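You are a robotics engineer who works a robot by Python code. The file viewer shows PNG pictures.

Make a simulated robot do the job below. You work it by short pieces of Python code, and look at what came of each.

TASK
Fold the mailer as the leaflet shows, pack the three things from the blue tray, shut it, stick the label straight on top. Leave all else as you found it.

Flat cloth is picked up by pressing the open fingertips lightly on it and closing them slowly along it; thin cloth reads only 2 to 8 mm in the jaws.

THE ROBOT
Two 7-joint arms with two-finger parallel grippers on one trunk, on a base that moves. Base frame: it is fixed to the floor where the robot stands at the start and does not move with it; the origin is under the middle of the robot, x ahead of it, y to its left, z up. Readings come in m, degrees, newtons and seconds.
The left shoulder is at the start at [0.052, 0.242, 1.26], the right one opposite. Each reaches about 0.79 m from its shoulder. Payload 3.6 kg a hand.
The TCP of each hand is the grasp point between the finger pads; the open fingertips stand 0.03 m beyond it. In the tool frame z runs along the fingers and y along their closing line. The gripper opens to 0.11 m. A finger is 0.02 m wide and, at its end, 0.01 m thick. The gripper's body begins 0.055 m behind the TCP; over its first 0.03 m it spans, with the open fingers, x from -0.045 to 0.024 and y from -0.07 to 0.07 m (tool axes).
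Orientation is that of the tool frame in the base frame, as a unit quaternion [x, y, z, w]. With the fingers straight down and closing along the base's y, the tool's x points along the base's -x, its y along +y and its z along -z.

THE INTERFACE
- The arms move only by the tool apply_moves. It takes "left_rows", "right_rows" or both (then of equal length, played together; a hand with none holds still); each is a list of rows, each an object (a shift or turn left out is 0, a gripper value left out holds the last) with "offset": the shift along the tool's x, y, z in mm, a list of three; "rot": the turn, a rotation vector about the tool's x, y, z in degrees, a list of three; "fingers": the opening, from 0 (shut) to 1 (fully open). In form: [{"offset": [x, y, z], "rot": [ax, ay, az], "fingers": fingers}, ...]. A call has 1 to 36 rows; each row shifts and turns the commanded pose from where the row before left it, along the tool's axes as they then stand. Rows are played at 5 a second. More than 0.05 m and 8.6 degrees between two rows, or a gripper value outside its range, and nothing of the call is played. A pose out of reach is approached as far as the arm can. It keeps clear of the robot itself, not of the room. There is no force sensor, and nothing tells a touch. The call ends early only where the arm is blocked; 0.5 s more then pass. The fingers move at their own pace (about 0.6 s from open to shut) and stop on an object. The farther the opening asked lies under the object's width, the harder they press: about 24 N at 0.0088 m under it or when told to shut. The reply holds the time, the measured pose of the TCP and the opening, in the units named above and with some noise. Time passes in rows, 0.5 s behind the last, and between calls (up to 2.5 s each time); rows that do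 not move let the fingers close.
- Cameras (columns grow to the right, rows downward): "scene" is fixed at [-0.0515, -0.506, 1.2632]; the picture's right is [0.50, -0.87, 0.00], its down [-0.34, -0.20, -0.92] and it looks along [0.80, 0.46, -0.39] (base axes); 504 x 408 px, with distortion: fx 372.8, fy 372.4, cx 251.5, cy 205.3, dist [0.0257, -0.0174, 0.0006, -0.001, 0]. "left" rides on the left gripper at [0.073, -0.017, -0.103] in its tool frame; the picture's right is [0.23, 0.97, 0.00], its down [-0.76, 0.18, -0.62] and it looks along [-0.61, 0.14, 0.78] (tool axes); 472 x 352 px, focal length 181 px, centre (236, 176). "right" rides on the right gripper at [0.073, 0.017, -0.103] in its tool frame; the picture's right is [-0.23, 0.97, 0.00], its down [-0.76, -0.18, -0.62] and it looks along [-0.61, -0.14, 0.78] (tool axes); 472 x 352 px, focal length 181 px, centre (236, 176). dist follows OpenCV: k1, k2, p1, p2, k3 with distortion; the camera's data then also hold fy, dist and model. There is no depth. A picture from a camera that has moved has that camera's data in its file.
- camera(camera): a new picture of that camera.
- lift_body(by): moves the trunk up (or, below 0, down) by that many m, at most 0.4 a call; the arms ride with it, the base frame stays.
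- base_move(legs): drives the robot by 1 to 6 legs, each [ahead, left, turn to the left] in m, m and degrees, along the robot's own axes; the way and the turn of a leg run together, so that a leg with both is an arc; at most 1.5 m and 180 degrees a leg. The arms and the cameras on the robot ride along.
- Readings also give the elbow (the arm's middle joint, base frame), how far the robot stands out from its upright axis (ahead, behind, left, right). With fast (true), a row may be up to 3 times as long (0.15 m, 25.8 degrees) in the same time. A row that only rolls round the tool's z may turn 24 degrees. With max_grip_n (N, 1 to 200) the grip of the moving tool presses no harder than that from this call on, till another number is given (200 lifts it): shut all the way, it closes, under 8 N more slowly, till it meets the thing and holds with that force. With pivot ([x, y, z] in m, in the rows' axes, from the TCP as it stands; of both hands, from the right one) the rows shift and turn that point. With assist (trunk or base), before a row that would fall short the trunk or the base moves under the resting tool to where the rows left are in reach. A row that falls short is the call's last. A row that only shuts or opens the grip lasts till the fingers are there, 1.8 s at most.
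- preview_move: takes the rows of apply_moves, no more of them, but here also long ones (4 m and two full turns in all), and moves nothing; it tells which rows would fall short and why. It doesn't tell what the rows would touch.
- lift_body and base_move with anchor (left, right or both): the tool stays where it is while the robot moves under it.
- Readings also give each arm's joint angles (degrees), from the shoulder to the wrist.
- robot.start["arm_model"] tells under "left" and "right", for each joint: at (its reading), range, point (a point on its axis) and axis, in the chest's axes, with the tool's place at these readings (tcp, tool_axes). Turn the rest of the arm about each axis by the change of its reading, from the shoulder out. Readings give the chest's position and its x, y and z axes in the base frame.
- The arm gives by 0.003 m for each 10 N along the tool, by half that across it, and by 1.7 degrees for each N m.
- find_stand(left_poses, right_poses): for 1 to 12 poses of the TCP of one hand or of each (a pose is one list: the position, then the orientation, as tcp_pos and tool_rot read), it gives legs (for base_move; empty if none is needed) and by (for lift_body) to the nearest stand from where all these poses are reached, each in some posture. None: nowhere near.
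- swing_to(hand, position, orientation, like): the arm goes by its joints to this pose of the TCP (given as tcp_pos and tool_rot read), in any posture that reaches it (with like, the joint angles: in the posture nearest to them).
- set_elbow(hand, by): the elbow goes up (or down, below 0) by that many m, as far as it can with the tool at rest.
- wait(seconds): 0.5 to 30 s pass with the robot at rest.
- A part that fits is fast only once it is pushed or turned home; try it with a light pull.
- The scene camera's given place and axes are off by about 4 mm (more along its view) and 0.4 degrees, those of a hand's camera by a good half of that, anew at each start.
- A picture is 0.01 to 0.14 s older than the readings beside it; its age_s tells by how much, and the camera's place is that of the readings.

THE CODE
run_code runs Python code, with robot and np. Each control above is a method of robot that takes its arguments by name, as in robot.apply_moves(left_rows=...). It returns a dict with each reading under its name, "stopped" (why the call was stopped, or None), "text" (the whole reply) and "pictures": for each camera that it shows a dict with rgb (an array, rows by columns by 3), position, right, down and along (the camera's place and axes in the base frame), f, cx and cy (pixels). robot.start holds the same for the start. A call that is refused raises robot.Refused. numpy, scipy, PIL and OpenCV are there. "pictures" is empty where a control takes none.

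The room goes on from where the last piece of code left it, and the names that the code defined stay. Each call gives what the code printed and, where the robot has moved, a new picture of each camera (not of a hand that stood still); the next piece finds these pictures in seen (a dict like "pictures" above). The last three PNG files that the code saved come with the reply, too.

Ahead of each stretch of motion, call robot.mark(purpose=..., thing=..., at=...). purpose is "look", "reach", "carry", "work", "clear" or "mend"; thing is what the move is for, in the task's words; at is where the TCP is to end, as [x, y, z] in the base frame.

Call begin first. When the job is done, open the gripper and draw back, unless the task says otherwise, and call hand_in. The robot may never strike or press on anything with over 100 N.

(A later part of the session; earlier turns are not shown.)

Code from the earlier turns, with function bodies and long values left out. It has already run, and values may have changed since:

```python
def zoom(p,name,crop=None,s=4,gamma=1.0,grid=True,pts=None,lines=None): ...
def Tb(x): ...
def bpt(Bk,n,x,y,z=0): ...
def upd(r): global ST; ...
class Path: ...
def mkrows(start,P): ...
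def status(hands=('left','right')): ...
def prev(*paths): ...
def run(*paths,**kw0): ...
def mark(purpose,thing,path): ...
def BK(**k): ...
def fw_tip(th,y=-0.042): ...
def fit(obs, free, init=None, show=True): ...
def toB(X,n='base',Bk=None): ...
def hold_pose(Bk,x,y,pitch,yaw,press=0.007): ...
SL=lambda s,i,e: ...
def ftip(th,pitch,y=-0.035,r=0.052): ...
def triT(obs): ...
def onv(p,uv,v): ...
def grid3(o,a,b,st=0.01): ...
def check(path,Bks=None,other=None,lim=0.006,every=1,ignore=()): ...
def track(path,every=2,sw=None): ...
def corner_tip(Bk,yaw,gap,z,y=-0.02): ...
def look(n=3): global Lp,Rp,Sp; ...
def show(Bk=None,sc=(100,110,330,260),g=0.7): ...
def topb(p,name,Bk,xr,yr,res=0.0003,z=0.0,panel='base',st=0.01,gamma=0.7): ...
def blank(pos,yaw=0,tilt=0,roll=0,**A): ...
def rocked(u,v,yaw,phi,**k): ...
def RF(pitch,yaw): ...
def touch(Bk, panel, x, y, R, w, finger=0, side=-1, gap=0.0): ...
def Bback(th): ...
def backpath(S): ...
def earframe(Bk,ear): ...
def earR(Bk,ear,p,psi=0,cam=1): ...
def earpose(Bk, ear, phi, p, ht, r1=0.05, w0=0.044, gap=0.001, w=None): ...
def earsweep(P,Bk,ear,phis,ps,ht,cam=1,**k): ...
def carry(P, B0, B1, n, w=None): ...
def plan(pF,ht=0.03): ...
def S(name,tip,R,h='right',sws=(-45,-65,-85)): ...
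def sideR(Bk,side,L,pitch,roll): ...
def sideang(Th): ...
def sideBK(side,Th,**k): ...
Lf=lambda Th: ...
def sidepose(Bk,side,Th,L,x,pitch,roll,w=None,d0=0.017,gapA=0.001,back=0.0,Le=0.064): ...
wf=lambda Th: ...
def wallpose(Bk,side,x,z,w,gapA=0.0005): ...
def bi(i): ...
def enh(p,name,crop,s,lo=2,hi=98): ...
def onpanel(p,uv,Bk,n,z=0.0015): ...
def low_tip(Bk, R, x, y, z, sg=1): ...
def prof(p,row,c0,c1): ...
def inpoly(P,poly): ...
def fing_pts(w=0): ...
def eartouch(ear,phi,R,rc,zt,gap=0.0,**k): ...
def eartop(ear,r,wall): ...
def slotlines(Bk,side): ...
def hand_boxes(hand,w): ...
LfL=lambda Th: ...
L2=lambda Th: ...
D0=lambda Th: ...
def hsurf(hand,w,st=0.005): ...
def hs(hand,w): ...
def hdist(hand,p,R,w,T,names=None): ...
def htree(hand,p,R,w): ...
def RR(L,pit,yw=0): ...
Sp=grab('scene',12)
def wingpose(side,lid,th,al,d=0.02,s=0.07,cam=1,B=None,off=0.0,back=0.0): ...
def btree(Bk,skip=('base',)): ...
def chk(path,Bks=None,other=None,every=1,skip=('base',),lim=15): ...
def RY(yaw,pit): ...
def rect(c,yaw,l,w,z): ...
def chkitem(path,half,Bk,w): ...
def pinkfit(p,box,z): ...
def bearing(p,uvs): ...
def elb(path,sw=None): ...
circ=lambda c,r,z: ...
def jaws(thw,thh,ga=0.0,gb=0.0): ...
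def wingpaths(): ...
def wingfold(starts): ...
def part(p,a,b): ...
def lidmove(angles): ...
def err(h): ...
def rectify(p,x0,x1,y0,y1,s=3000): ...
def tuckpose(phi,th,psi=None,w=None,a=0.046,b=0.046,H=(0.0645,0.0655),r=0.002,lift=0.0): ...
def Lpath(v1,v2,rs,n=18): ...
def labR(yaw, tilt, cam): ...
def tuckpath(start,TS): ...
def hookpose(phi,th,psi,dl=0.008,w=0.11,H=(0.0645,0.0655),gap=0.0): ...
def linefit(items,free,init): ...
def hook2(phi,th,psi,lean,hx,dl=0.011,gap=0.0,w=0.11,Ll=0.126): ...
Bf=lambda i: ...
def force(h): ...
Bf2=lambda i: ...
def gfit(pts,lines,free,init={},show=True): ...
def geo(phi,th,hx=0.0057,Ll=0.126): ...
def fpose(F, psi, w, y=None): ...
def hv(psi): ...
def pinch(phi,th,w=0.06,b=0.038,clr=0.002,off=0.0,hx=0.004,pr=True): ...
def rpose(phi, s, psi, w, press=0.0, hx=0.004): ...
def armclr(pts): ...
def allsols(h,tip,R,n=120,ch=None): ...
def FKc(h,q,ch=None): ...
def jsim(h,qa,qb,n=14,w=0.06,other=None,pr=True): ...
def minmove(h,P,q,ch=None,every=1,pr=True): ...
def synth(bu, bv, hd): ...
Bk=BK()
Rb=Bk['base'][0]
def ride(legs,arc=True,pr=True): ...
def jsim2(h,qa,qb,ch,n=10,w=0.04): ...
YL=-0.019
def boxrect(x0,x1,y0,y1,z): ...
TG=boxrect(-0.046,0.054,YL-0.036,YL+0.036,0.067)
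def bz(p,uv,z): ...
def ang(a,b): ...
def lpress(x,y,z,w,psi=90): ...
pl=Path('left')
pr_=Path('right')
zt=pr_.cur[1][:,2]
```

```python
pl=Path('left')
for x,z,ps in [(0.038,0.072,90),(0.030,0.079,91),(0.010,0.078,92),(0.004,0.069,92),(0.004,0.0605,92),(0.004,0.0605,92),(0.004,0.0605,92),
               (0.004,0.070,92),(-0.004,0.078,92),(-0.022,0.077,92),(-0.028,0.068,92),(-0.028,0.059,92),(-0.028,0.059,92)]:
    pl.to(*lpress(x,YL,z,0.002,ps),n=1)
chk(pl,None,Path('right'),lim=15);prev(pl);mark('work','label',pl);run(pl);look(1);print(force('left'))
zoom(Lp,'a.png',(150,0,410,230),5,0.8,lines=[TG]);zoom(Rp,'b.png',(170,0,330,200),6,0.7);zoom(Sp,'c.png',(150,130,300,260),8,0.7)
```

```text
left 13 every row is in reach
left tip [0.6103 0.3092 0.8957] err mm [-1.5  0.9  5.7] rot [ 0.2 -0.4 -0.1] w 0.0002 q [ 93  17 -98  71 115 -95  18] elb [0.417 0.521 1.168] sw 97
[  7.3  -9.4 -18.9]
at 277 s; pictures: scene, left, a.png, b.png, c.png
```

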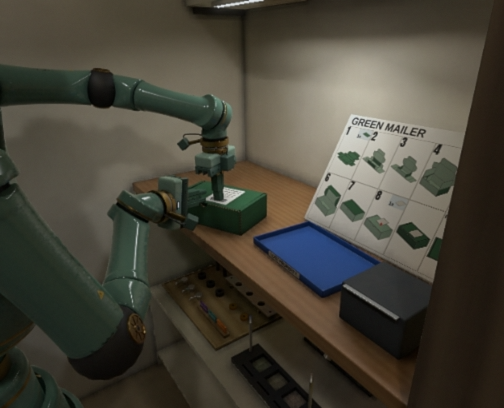

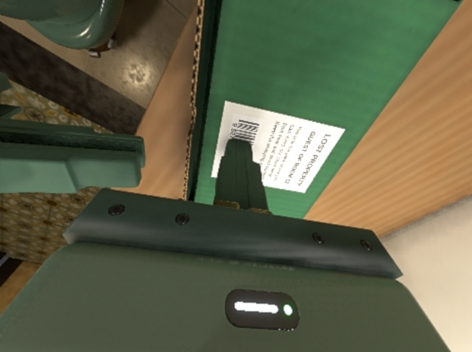

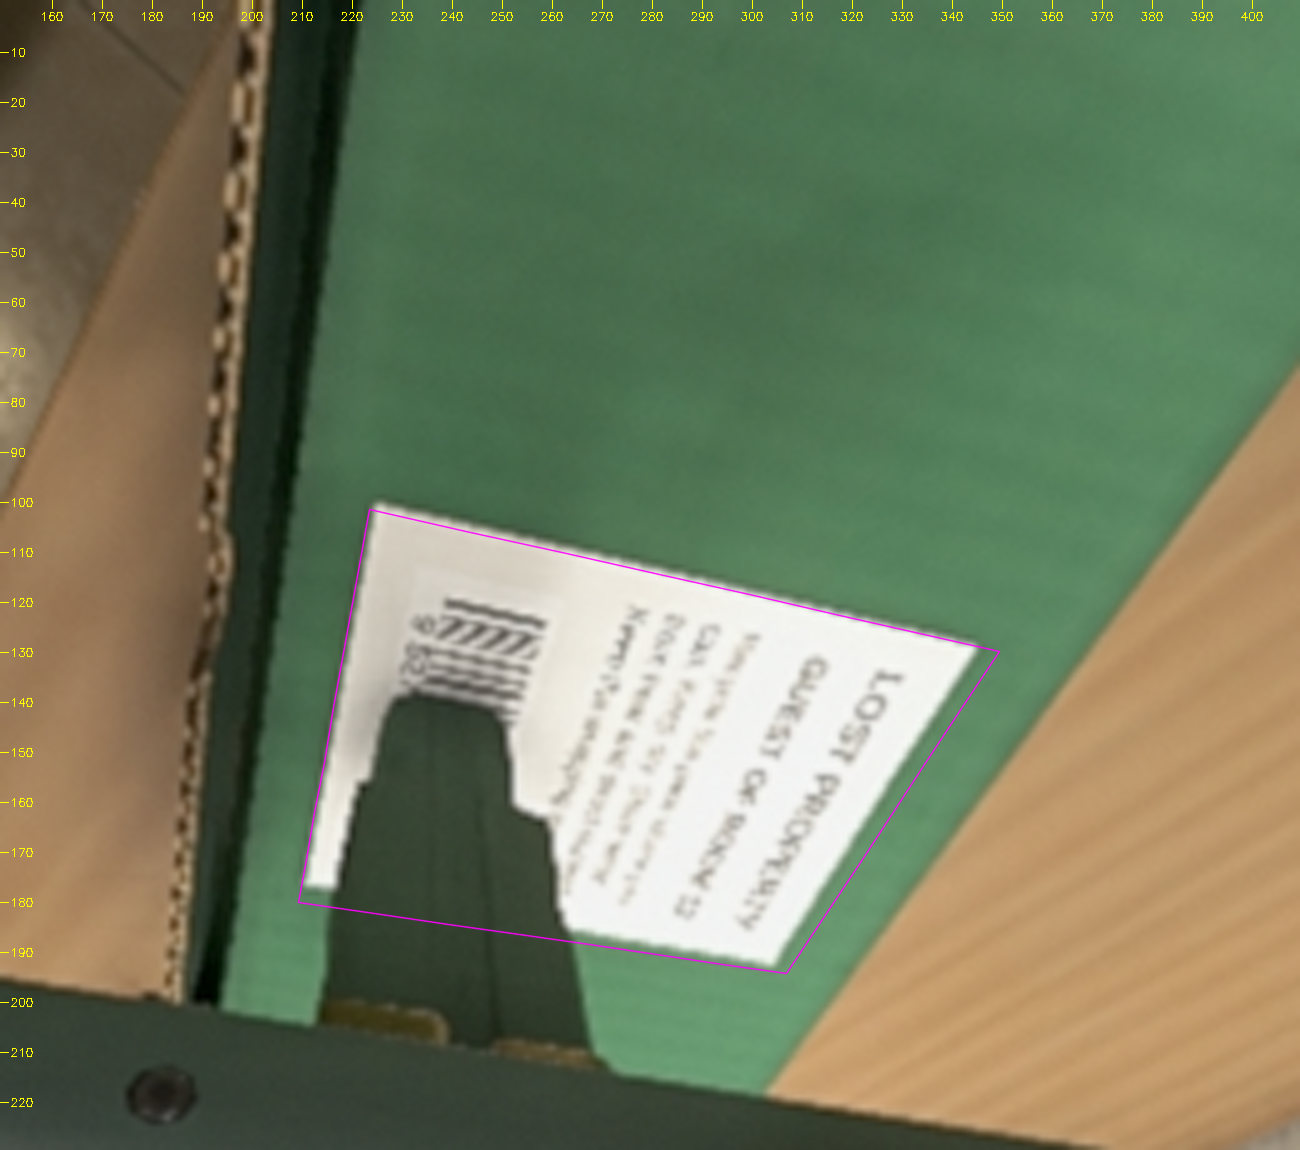

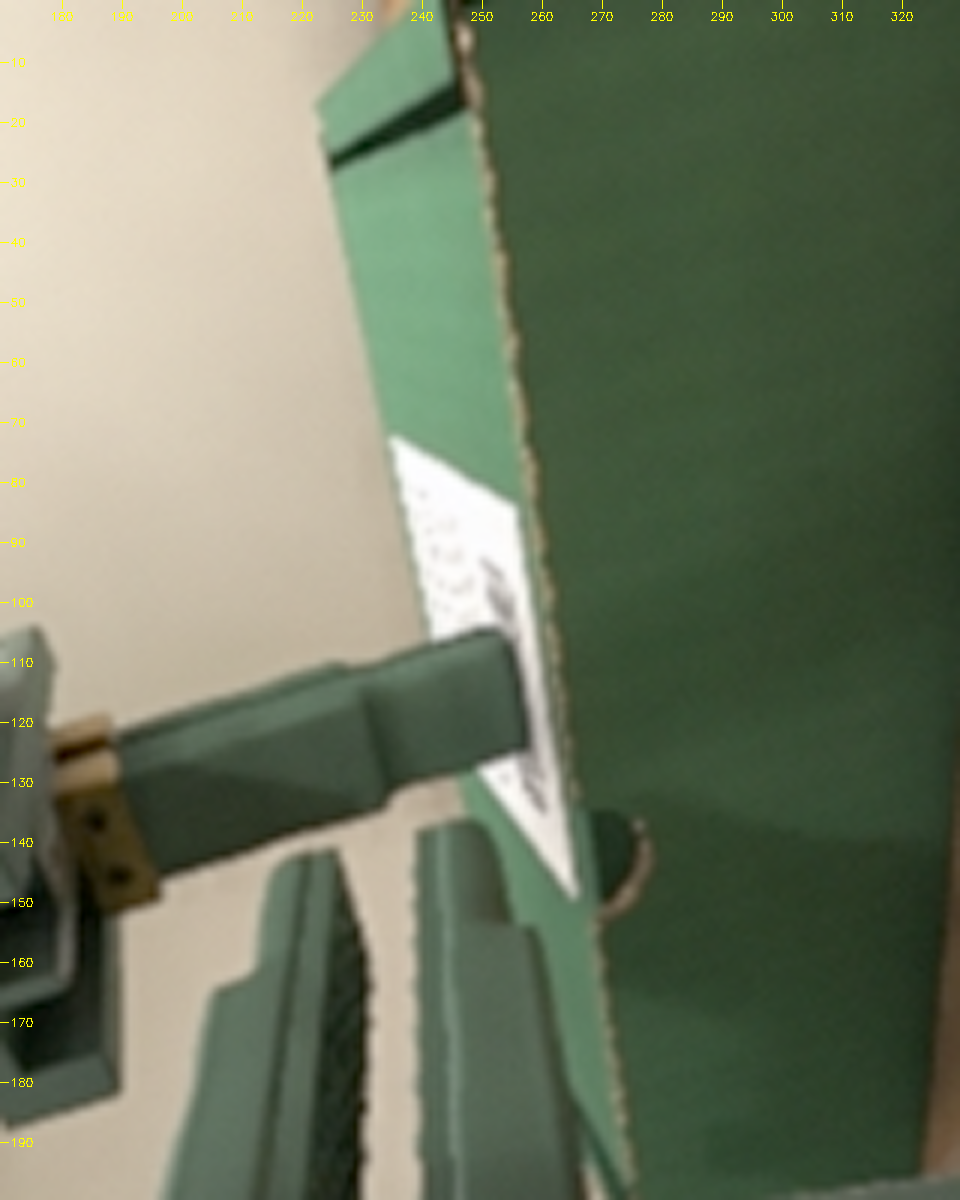

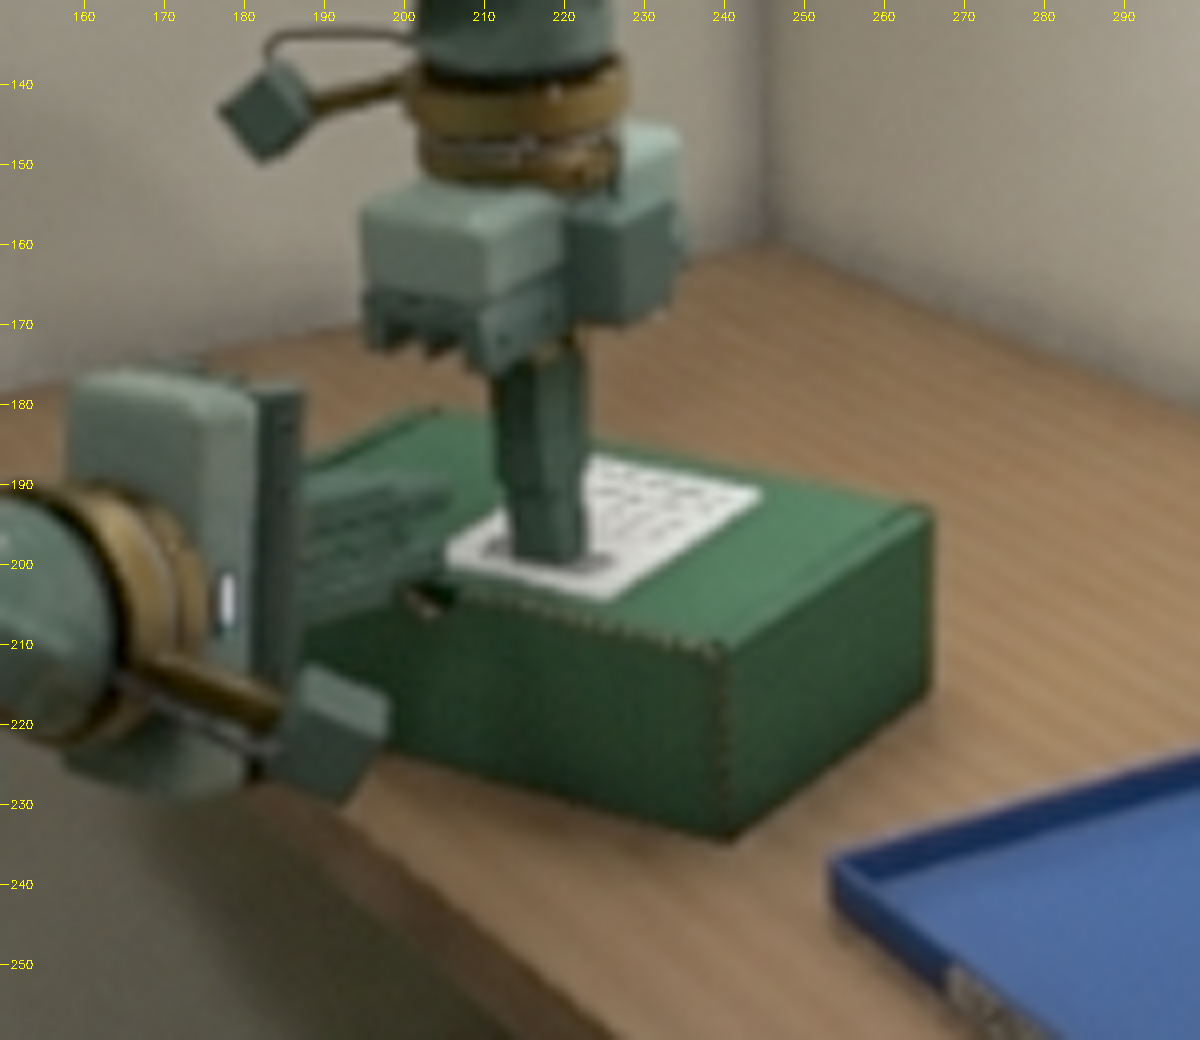

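```python
pl=Path('left');pl.to(d=[0,0,0.015],n=1)
t,R,w=lpress(-0.075,0.03,0.20,0.11,98);pl.via([pl.tip+[0,0,0.08],t],R,0.11,n=6,rs=(0.15,1))
pr_=Path('right');pr_.via([pr_.tip+Rb@[-0.04,0,0.005],[0.50,0.20,0.94]],labR(18,8,-1),0.11,n=6).hold(1)
chk(pl,Bk,pr_,lim=8);chk(pr_,Bk,pl,lim=15);prev(pl,pr_)
mark('clear','mailer',pl);run(pl,pr_);look(1)
zoom(Lp,'a.png',(150,0,410,230),5,0.8);zoom(Rp,'b.png',(170,0,370,220),5,0.7);zoom(Sp,'c.png',(150,130,300,260),8,0.7)
```

```text
left 7 every row is in reach
right 7 every row is in reach
left tip [0.548  0.3331 1.033 ] err mm [-0.6 -0.1  2. ] rot [ 0.2 -0.1 -0.2] w 0.11 q [ 112   28  -98   99  127 -105   38] elb [0.392 0.581 1.265] sw 103
right tip [0.5016 0.2001 0.9401] err mm [1.6 0.1 0.1] rot [0.2 0.  0.2] w 0.1096 q [ 16  22 -59 124 -28 -63 -12] elb [ 0.171 -0.123  0.906] sw -33
at 279 s; pictures: scene, right, left, a.png, b.png, c.png
```

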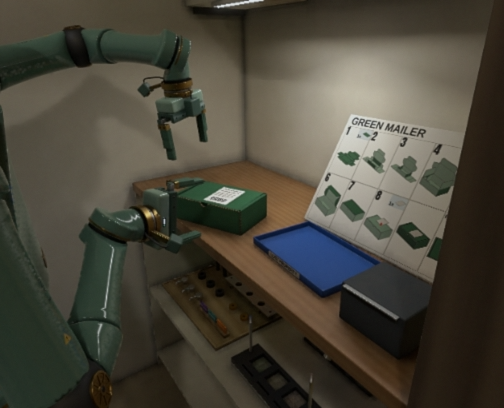

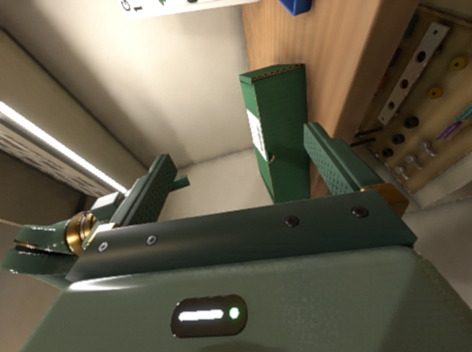

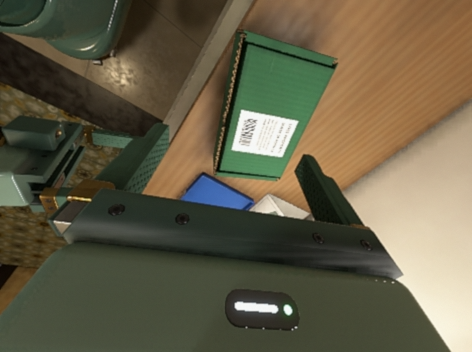

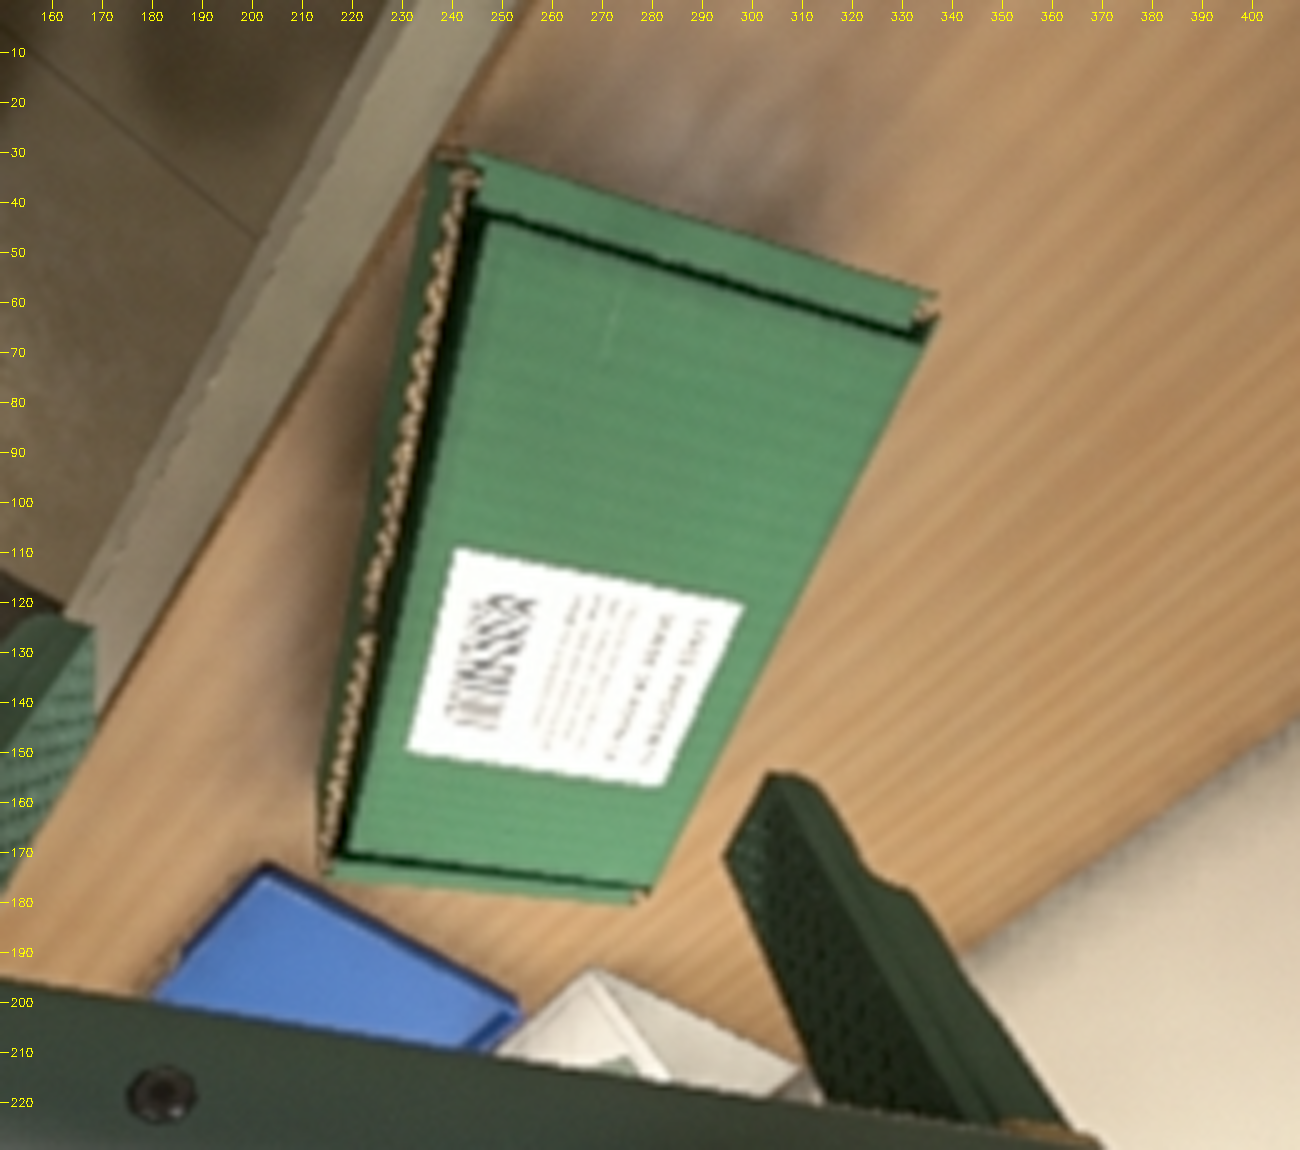

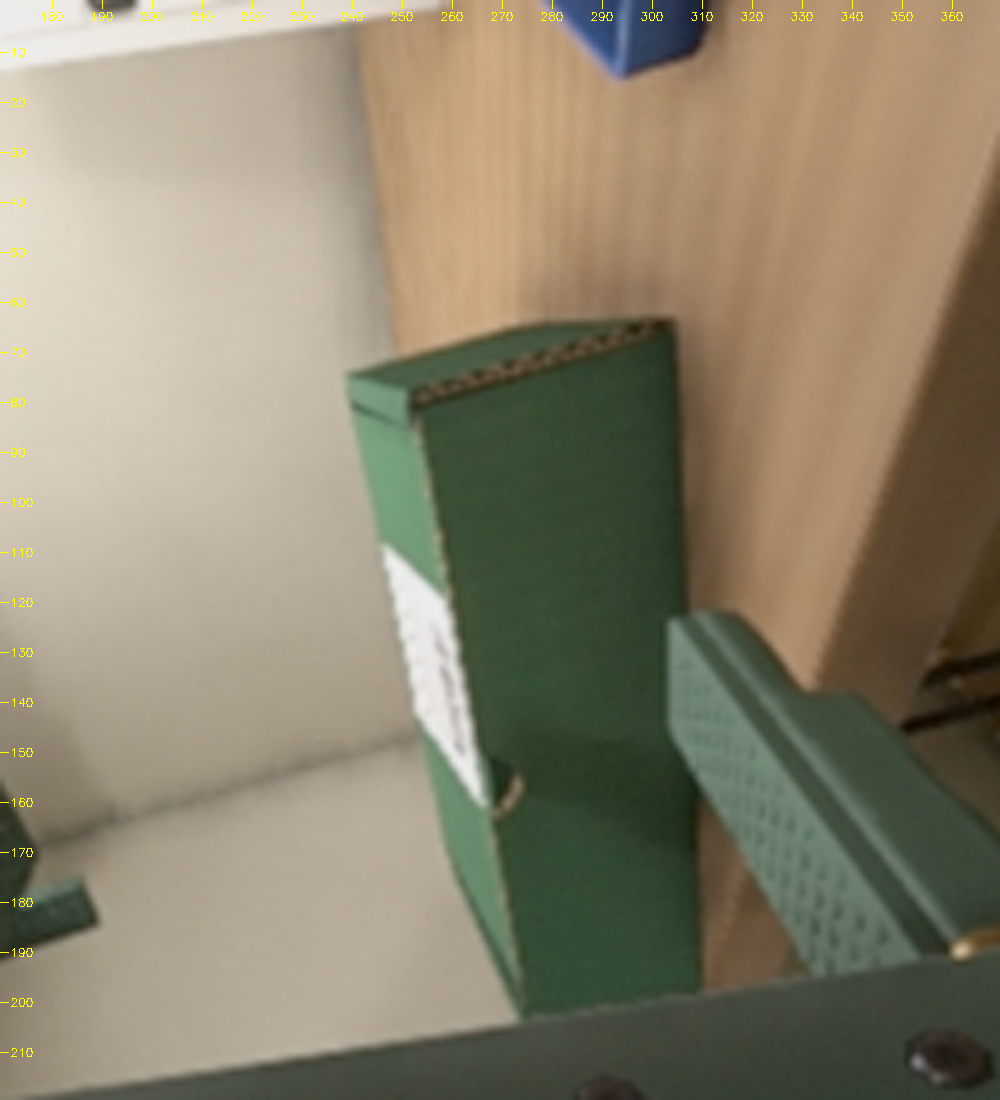

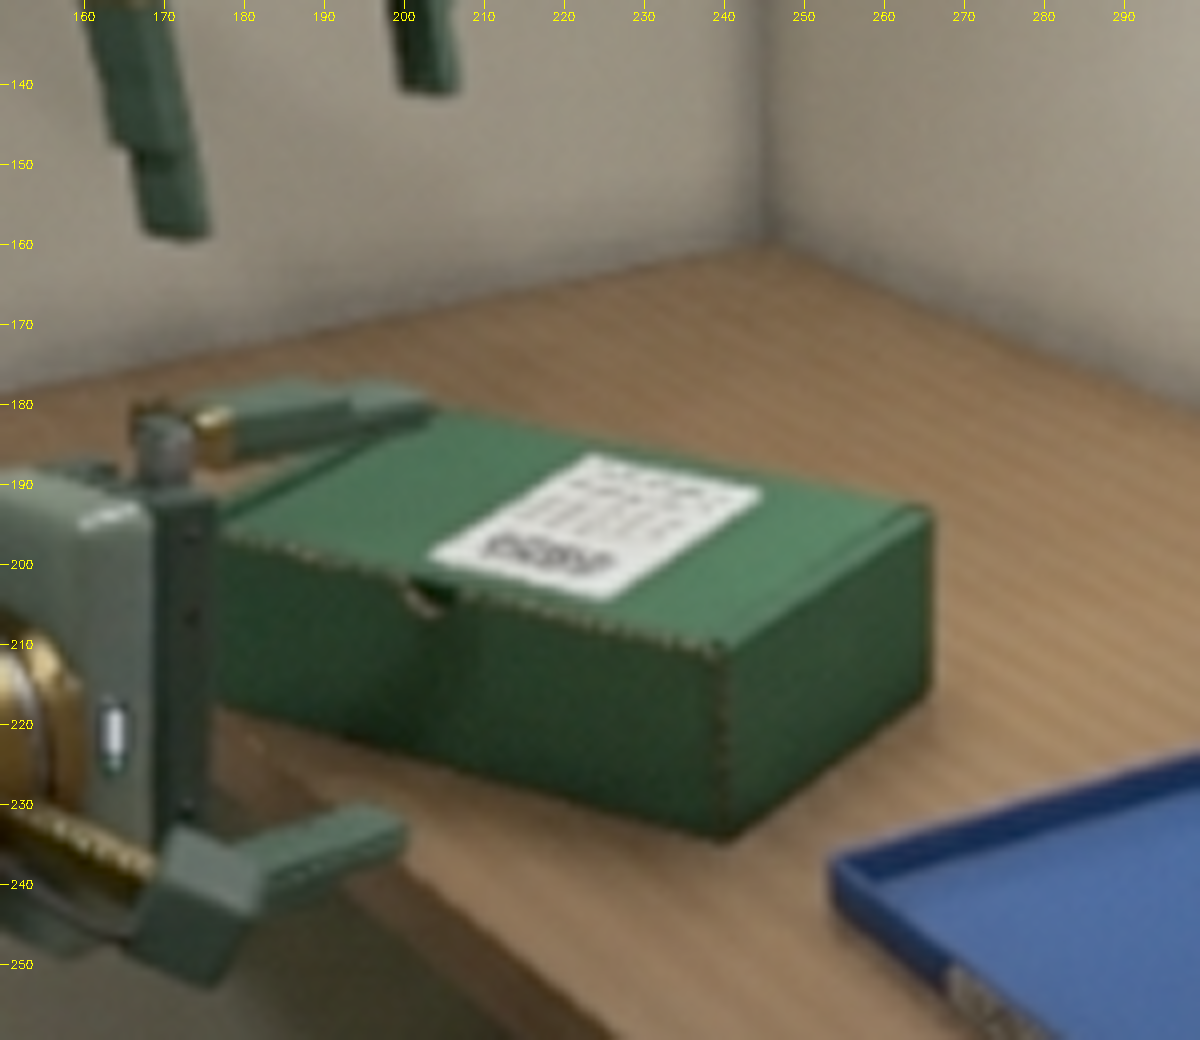

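```python
L0=Lp;r=robot.wait(seconds=4);upd(r);look(1)
c=[bz(Lp,uv,0.0655) for uv in [(231,149.7),(240.7,108.8),(298.7,120.5),(282.3,157)]];print(np.round(c,4),np.mean(c,0).round(4))
print('label edges',ang(c[0],c[1]),ang(c[3],c[2]),'lid edges',ang(bz(Lp,(219,170),0.064),bz(Lp,(247.3,43.5),0.064)),ang(bz(Lp,(280,177),0.067),bz(Lp,(334.5,68),0.067)))
print('change in 4 s',np.abs(Lp['rgb'][25:185,210:340].astype(float)-L0['rgb'][25:185,210:340]).mean())
from PIL import Image
S0=robot.start['pictures']['scene']['rgb']
Image.fromarray(np.hstack([S0,Sp['rgb']])).resize((1764,714),Image.LANCZOS).save('a.png');zoom(Lp,'b.png',(190,10,360,200),6,0.8)
```

```text
[[-0.0465 -0.0552  0.0655]
 [-0.0469  0.016   0.0655]
 [ 0.0517  0.0144  0.0655]
 [ 0.0523 -0.0572  0.0655]] [ 0.0027 -0.0205  0.0655]
label edges 0.3 0.5 lid edges -0.5 -0.5
change in 4 s 3.7110897435897434
at 283 s; pictures: scene, a.png, b.png
```

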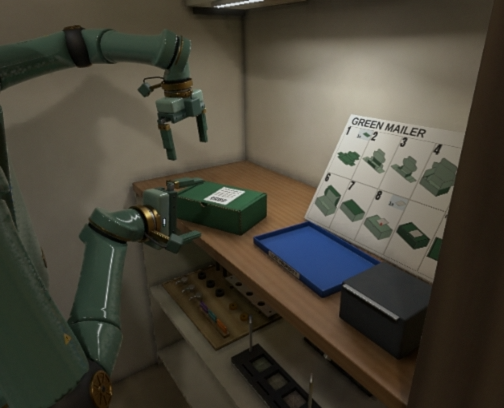

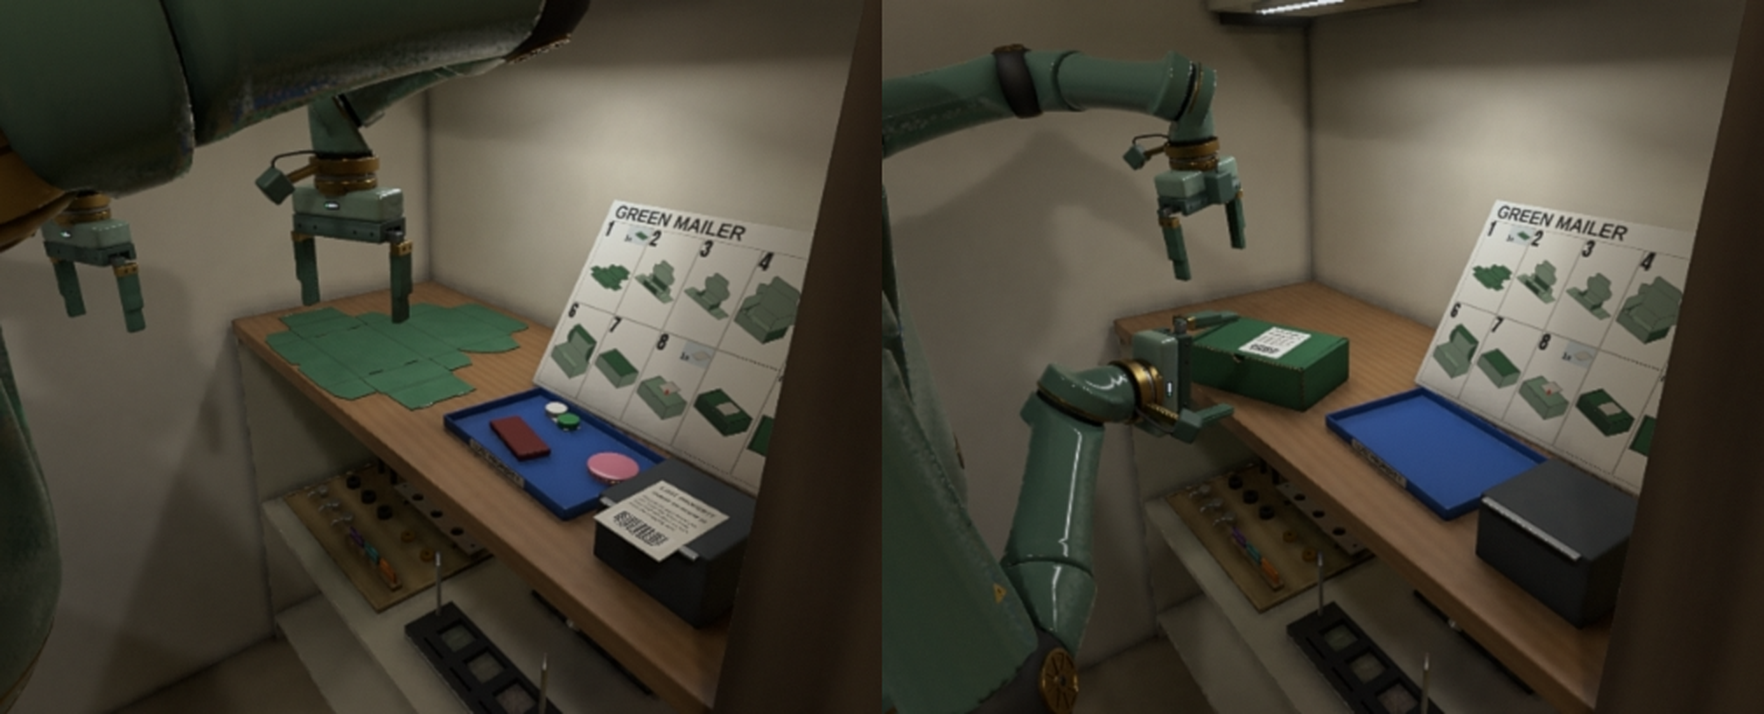

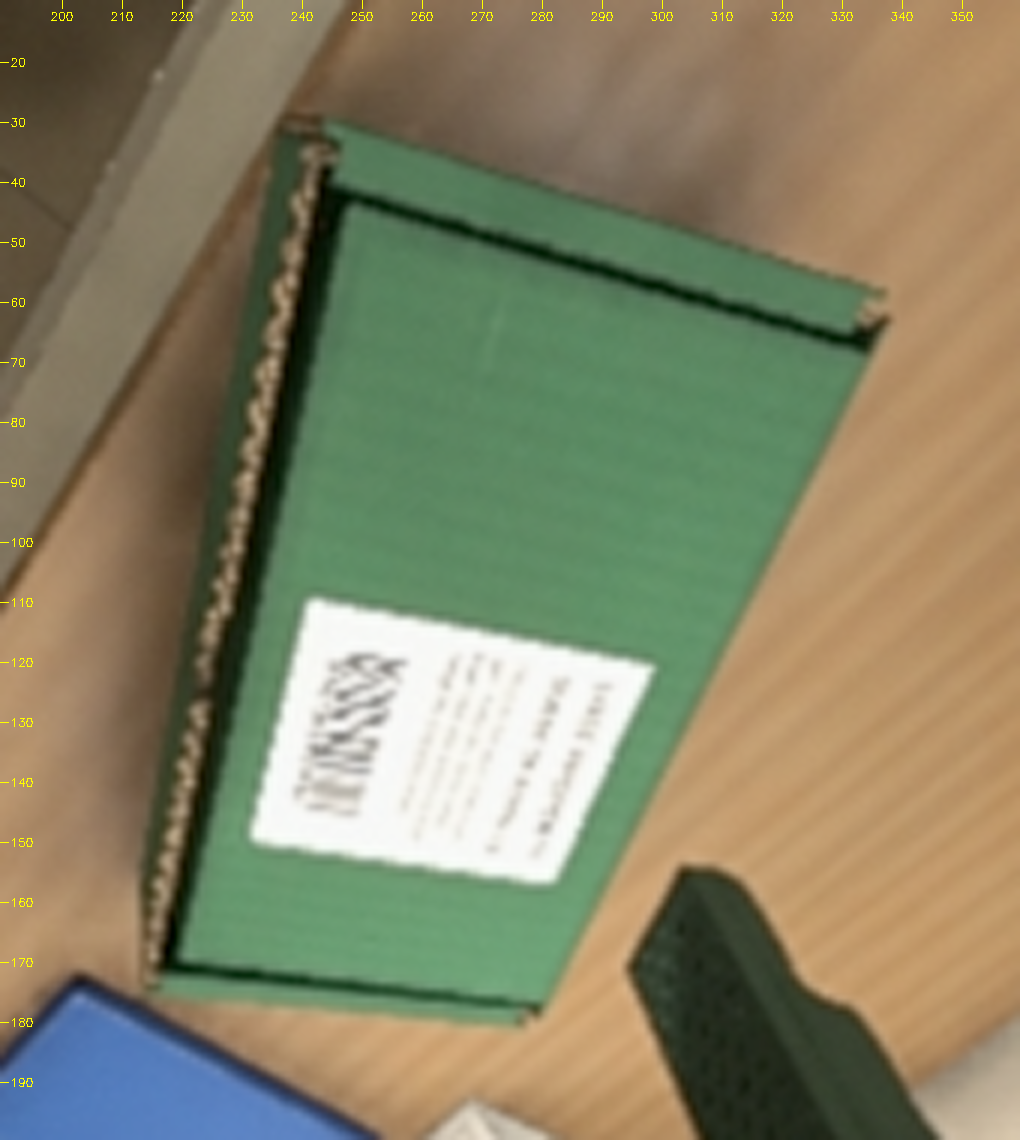

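Request:
hand_in()

```text
Handed in.
```

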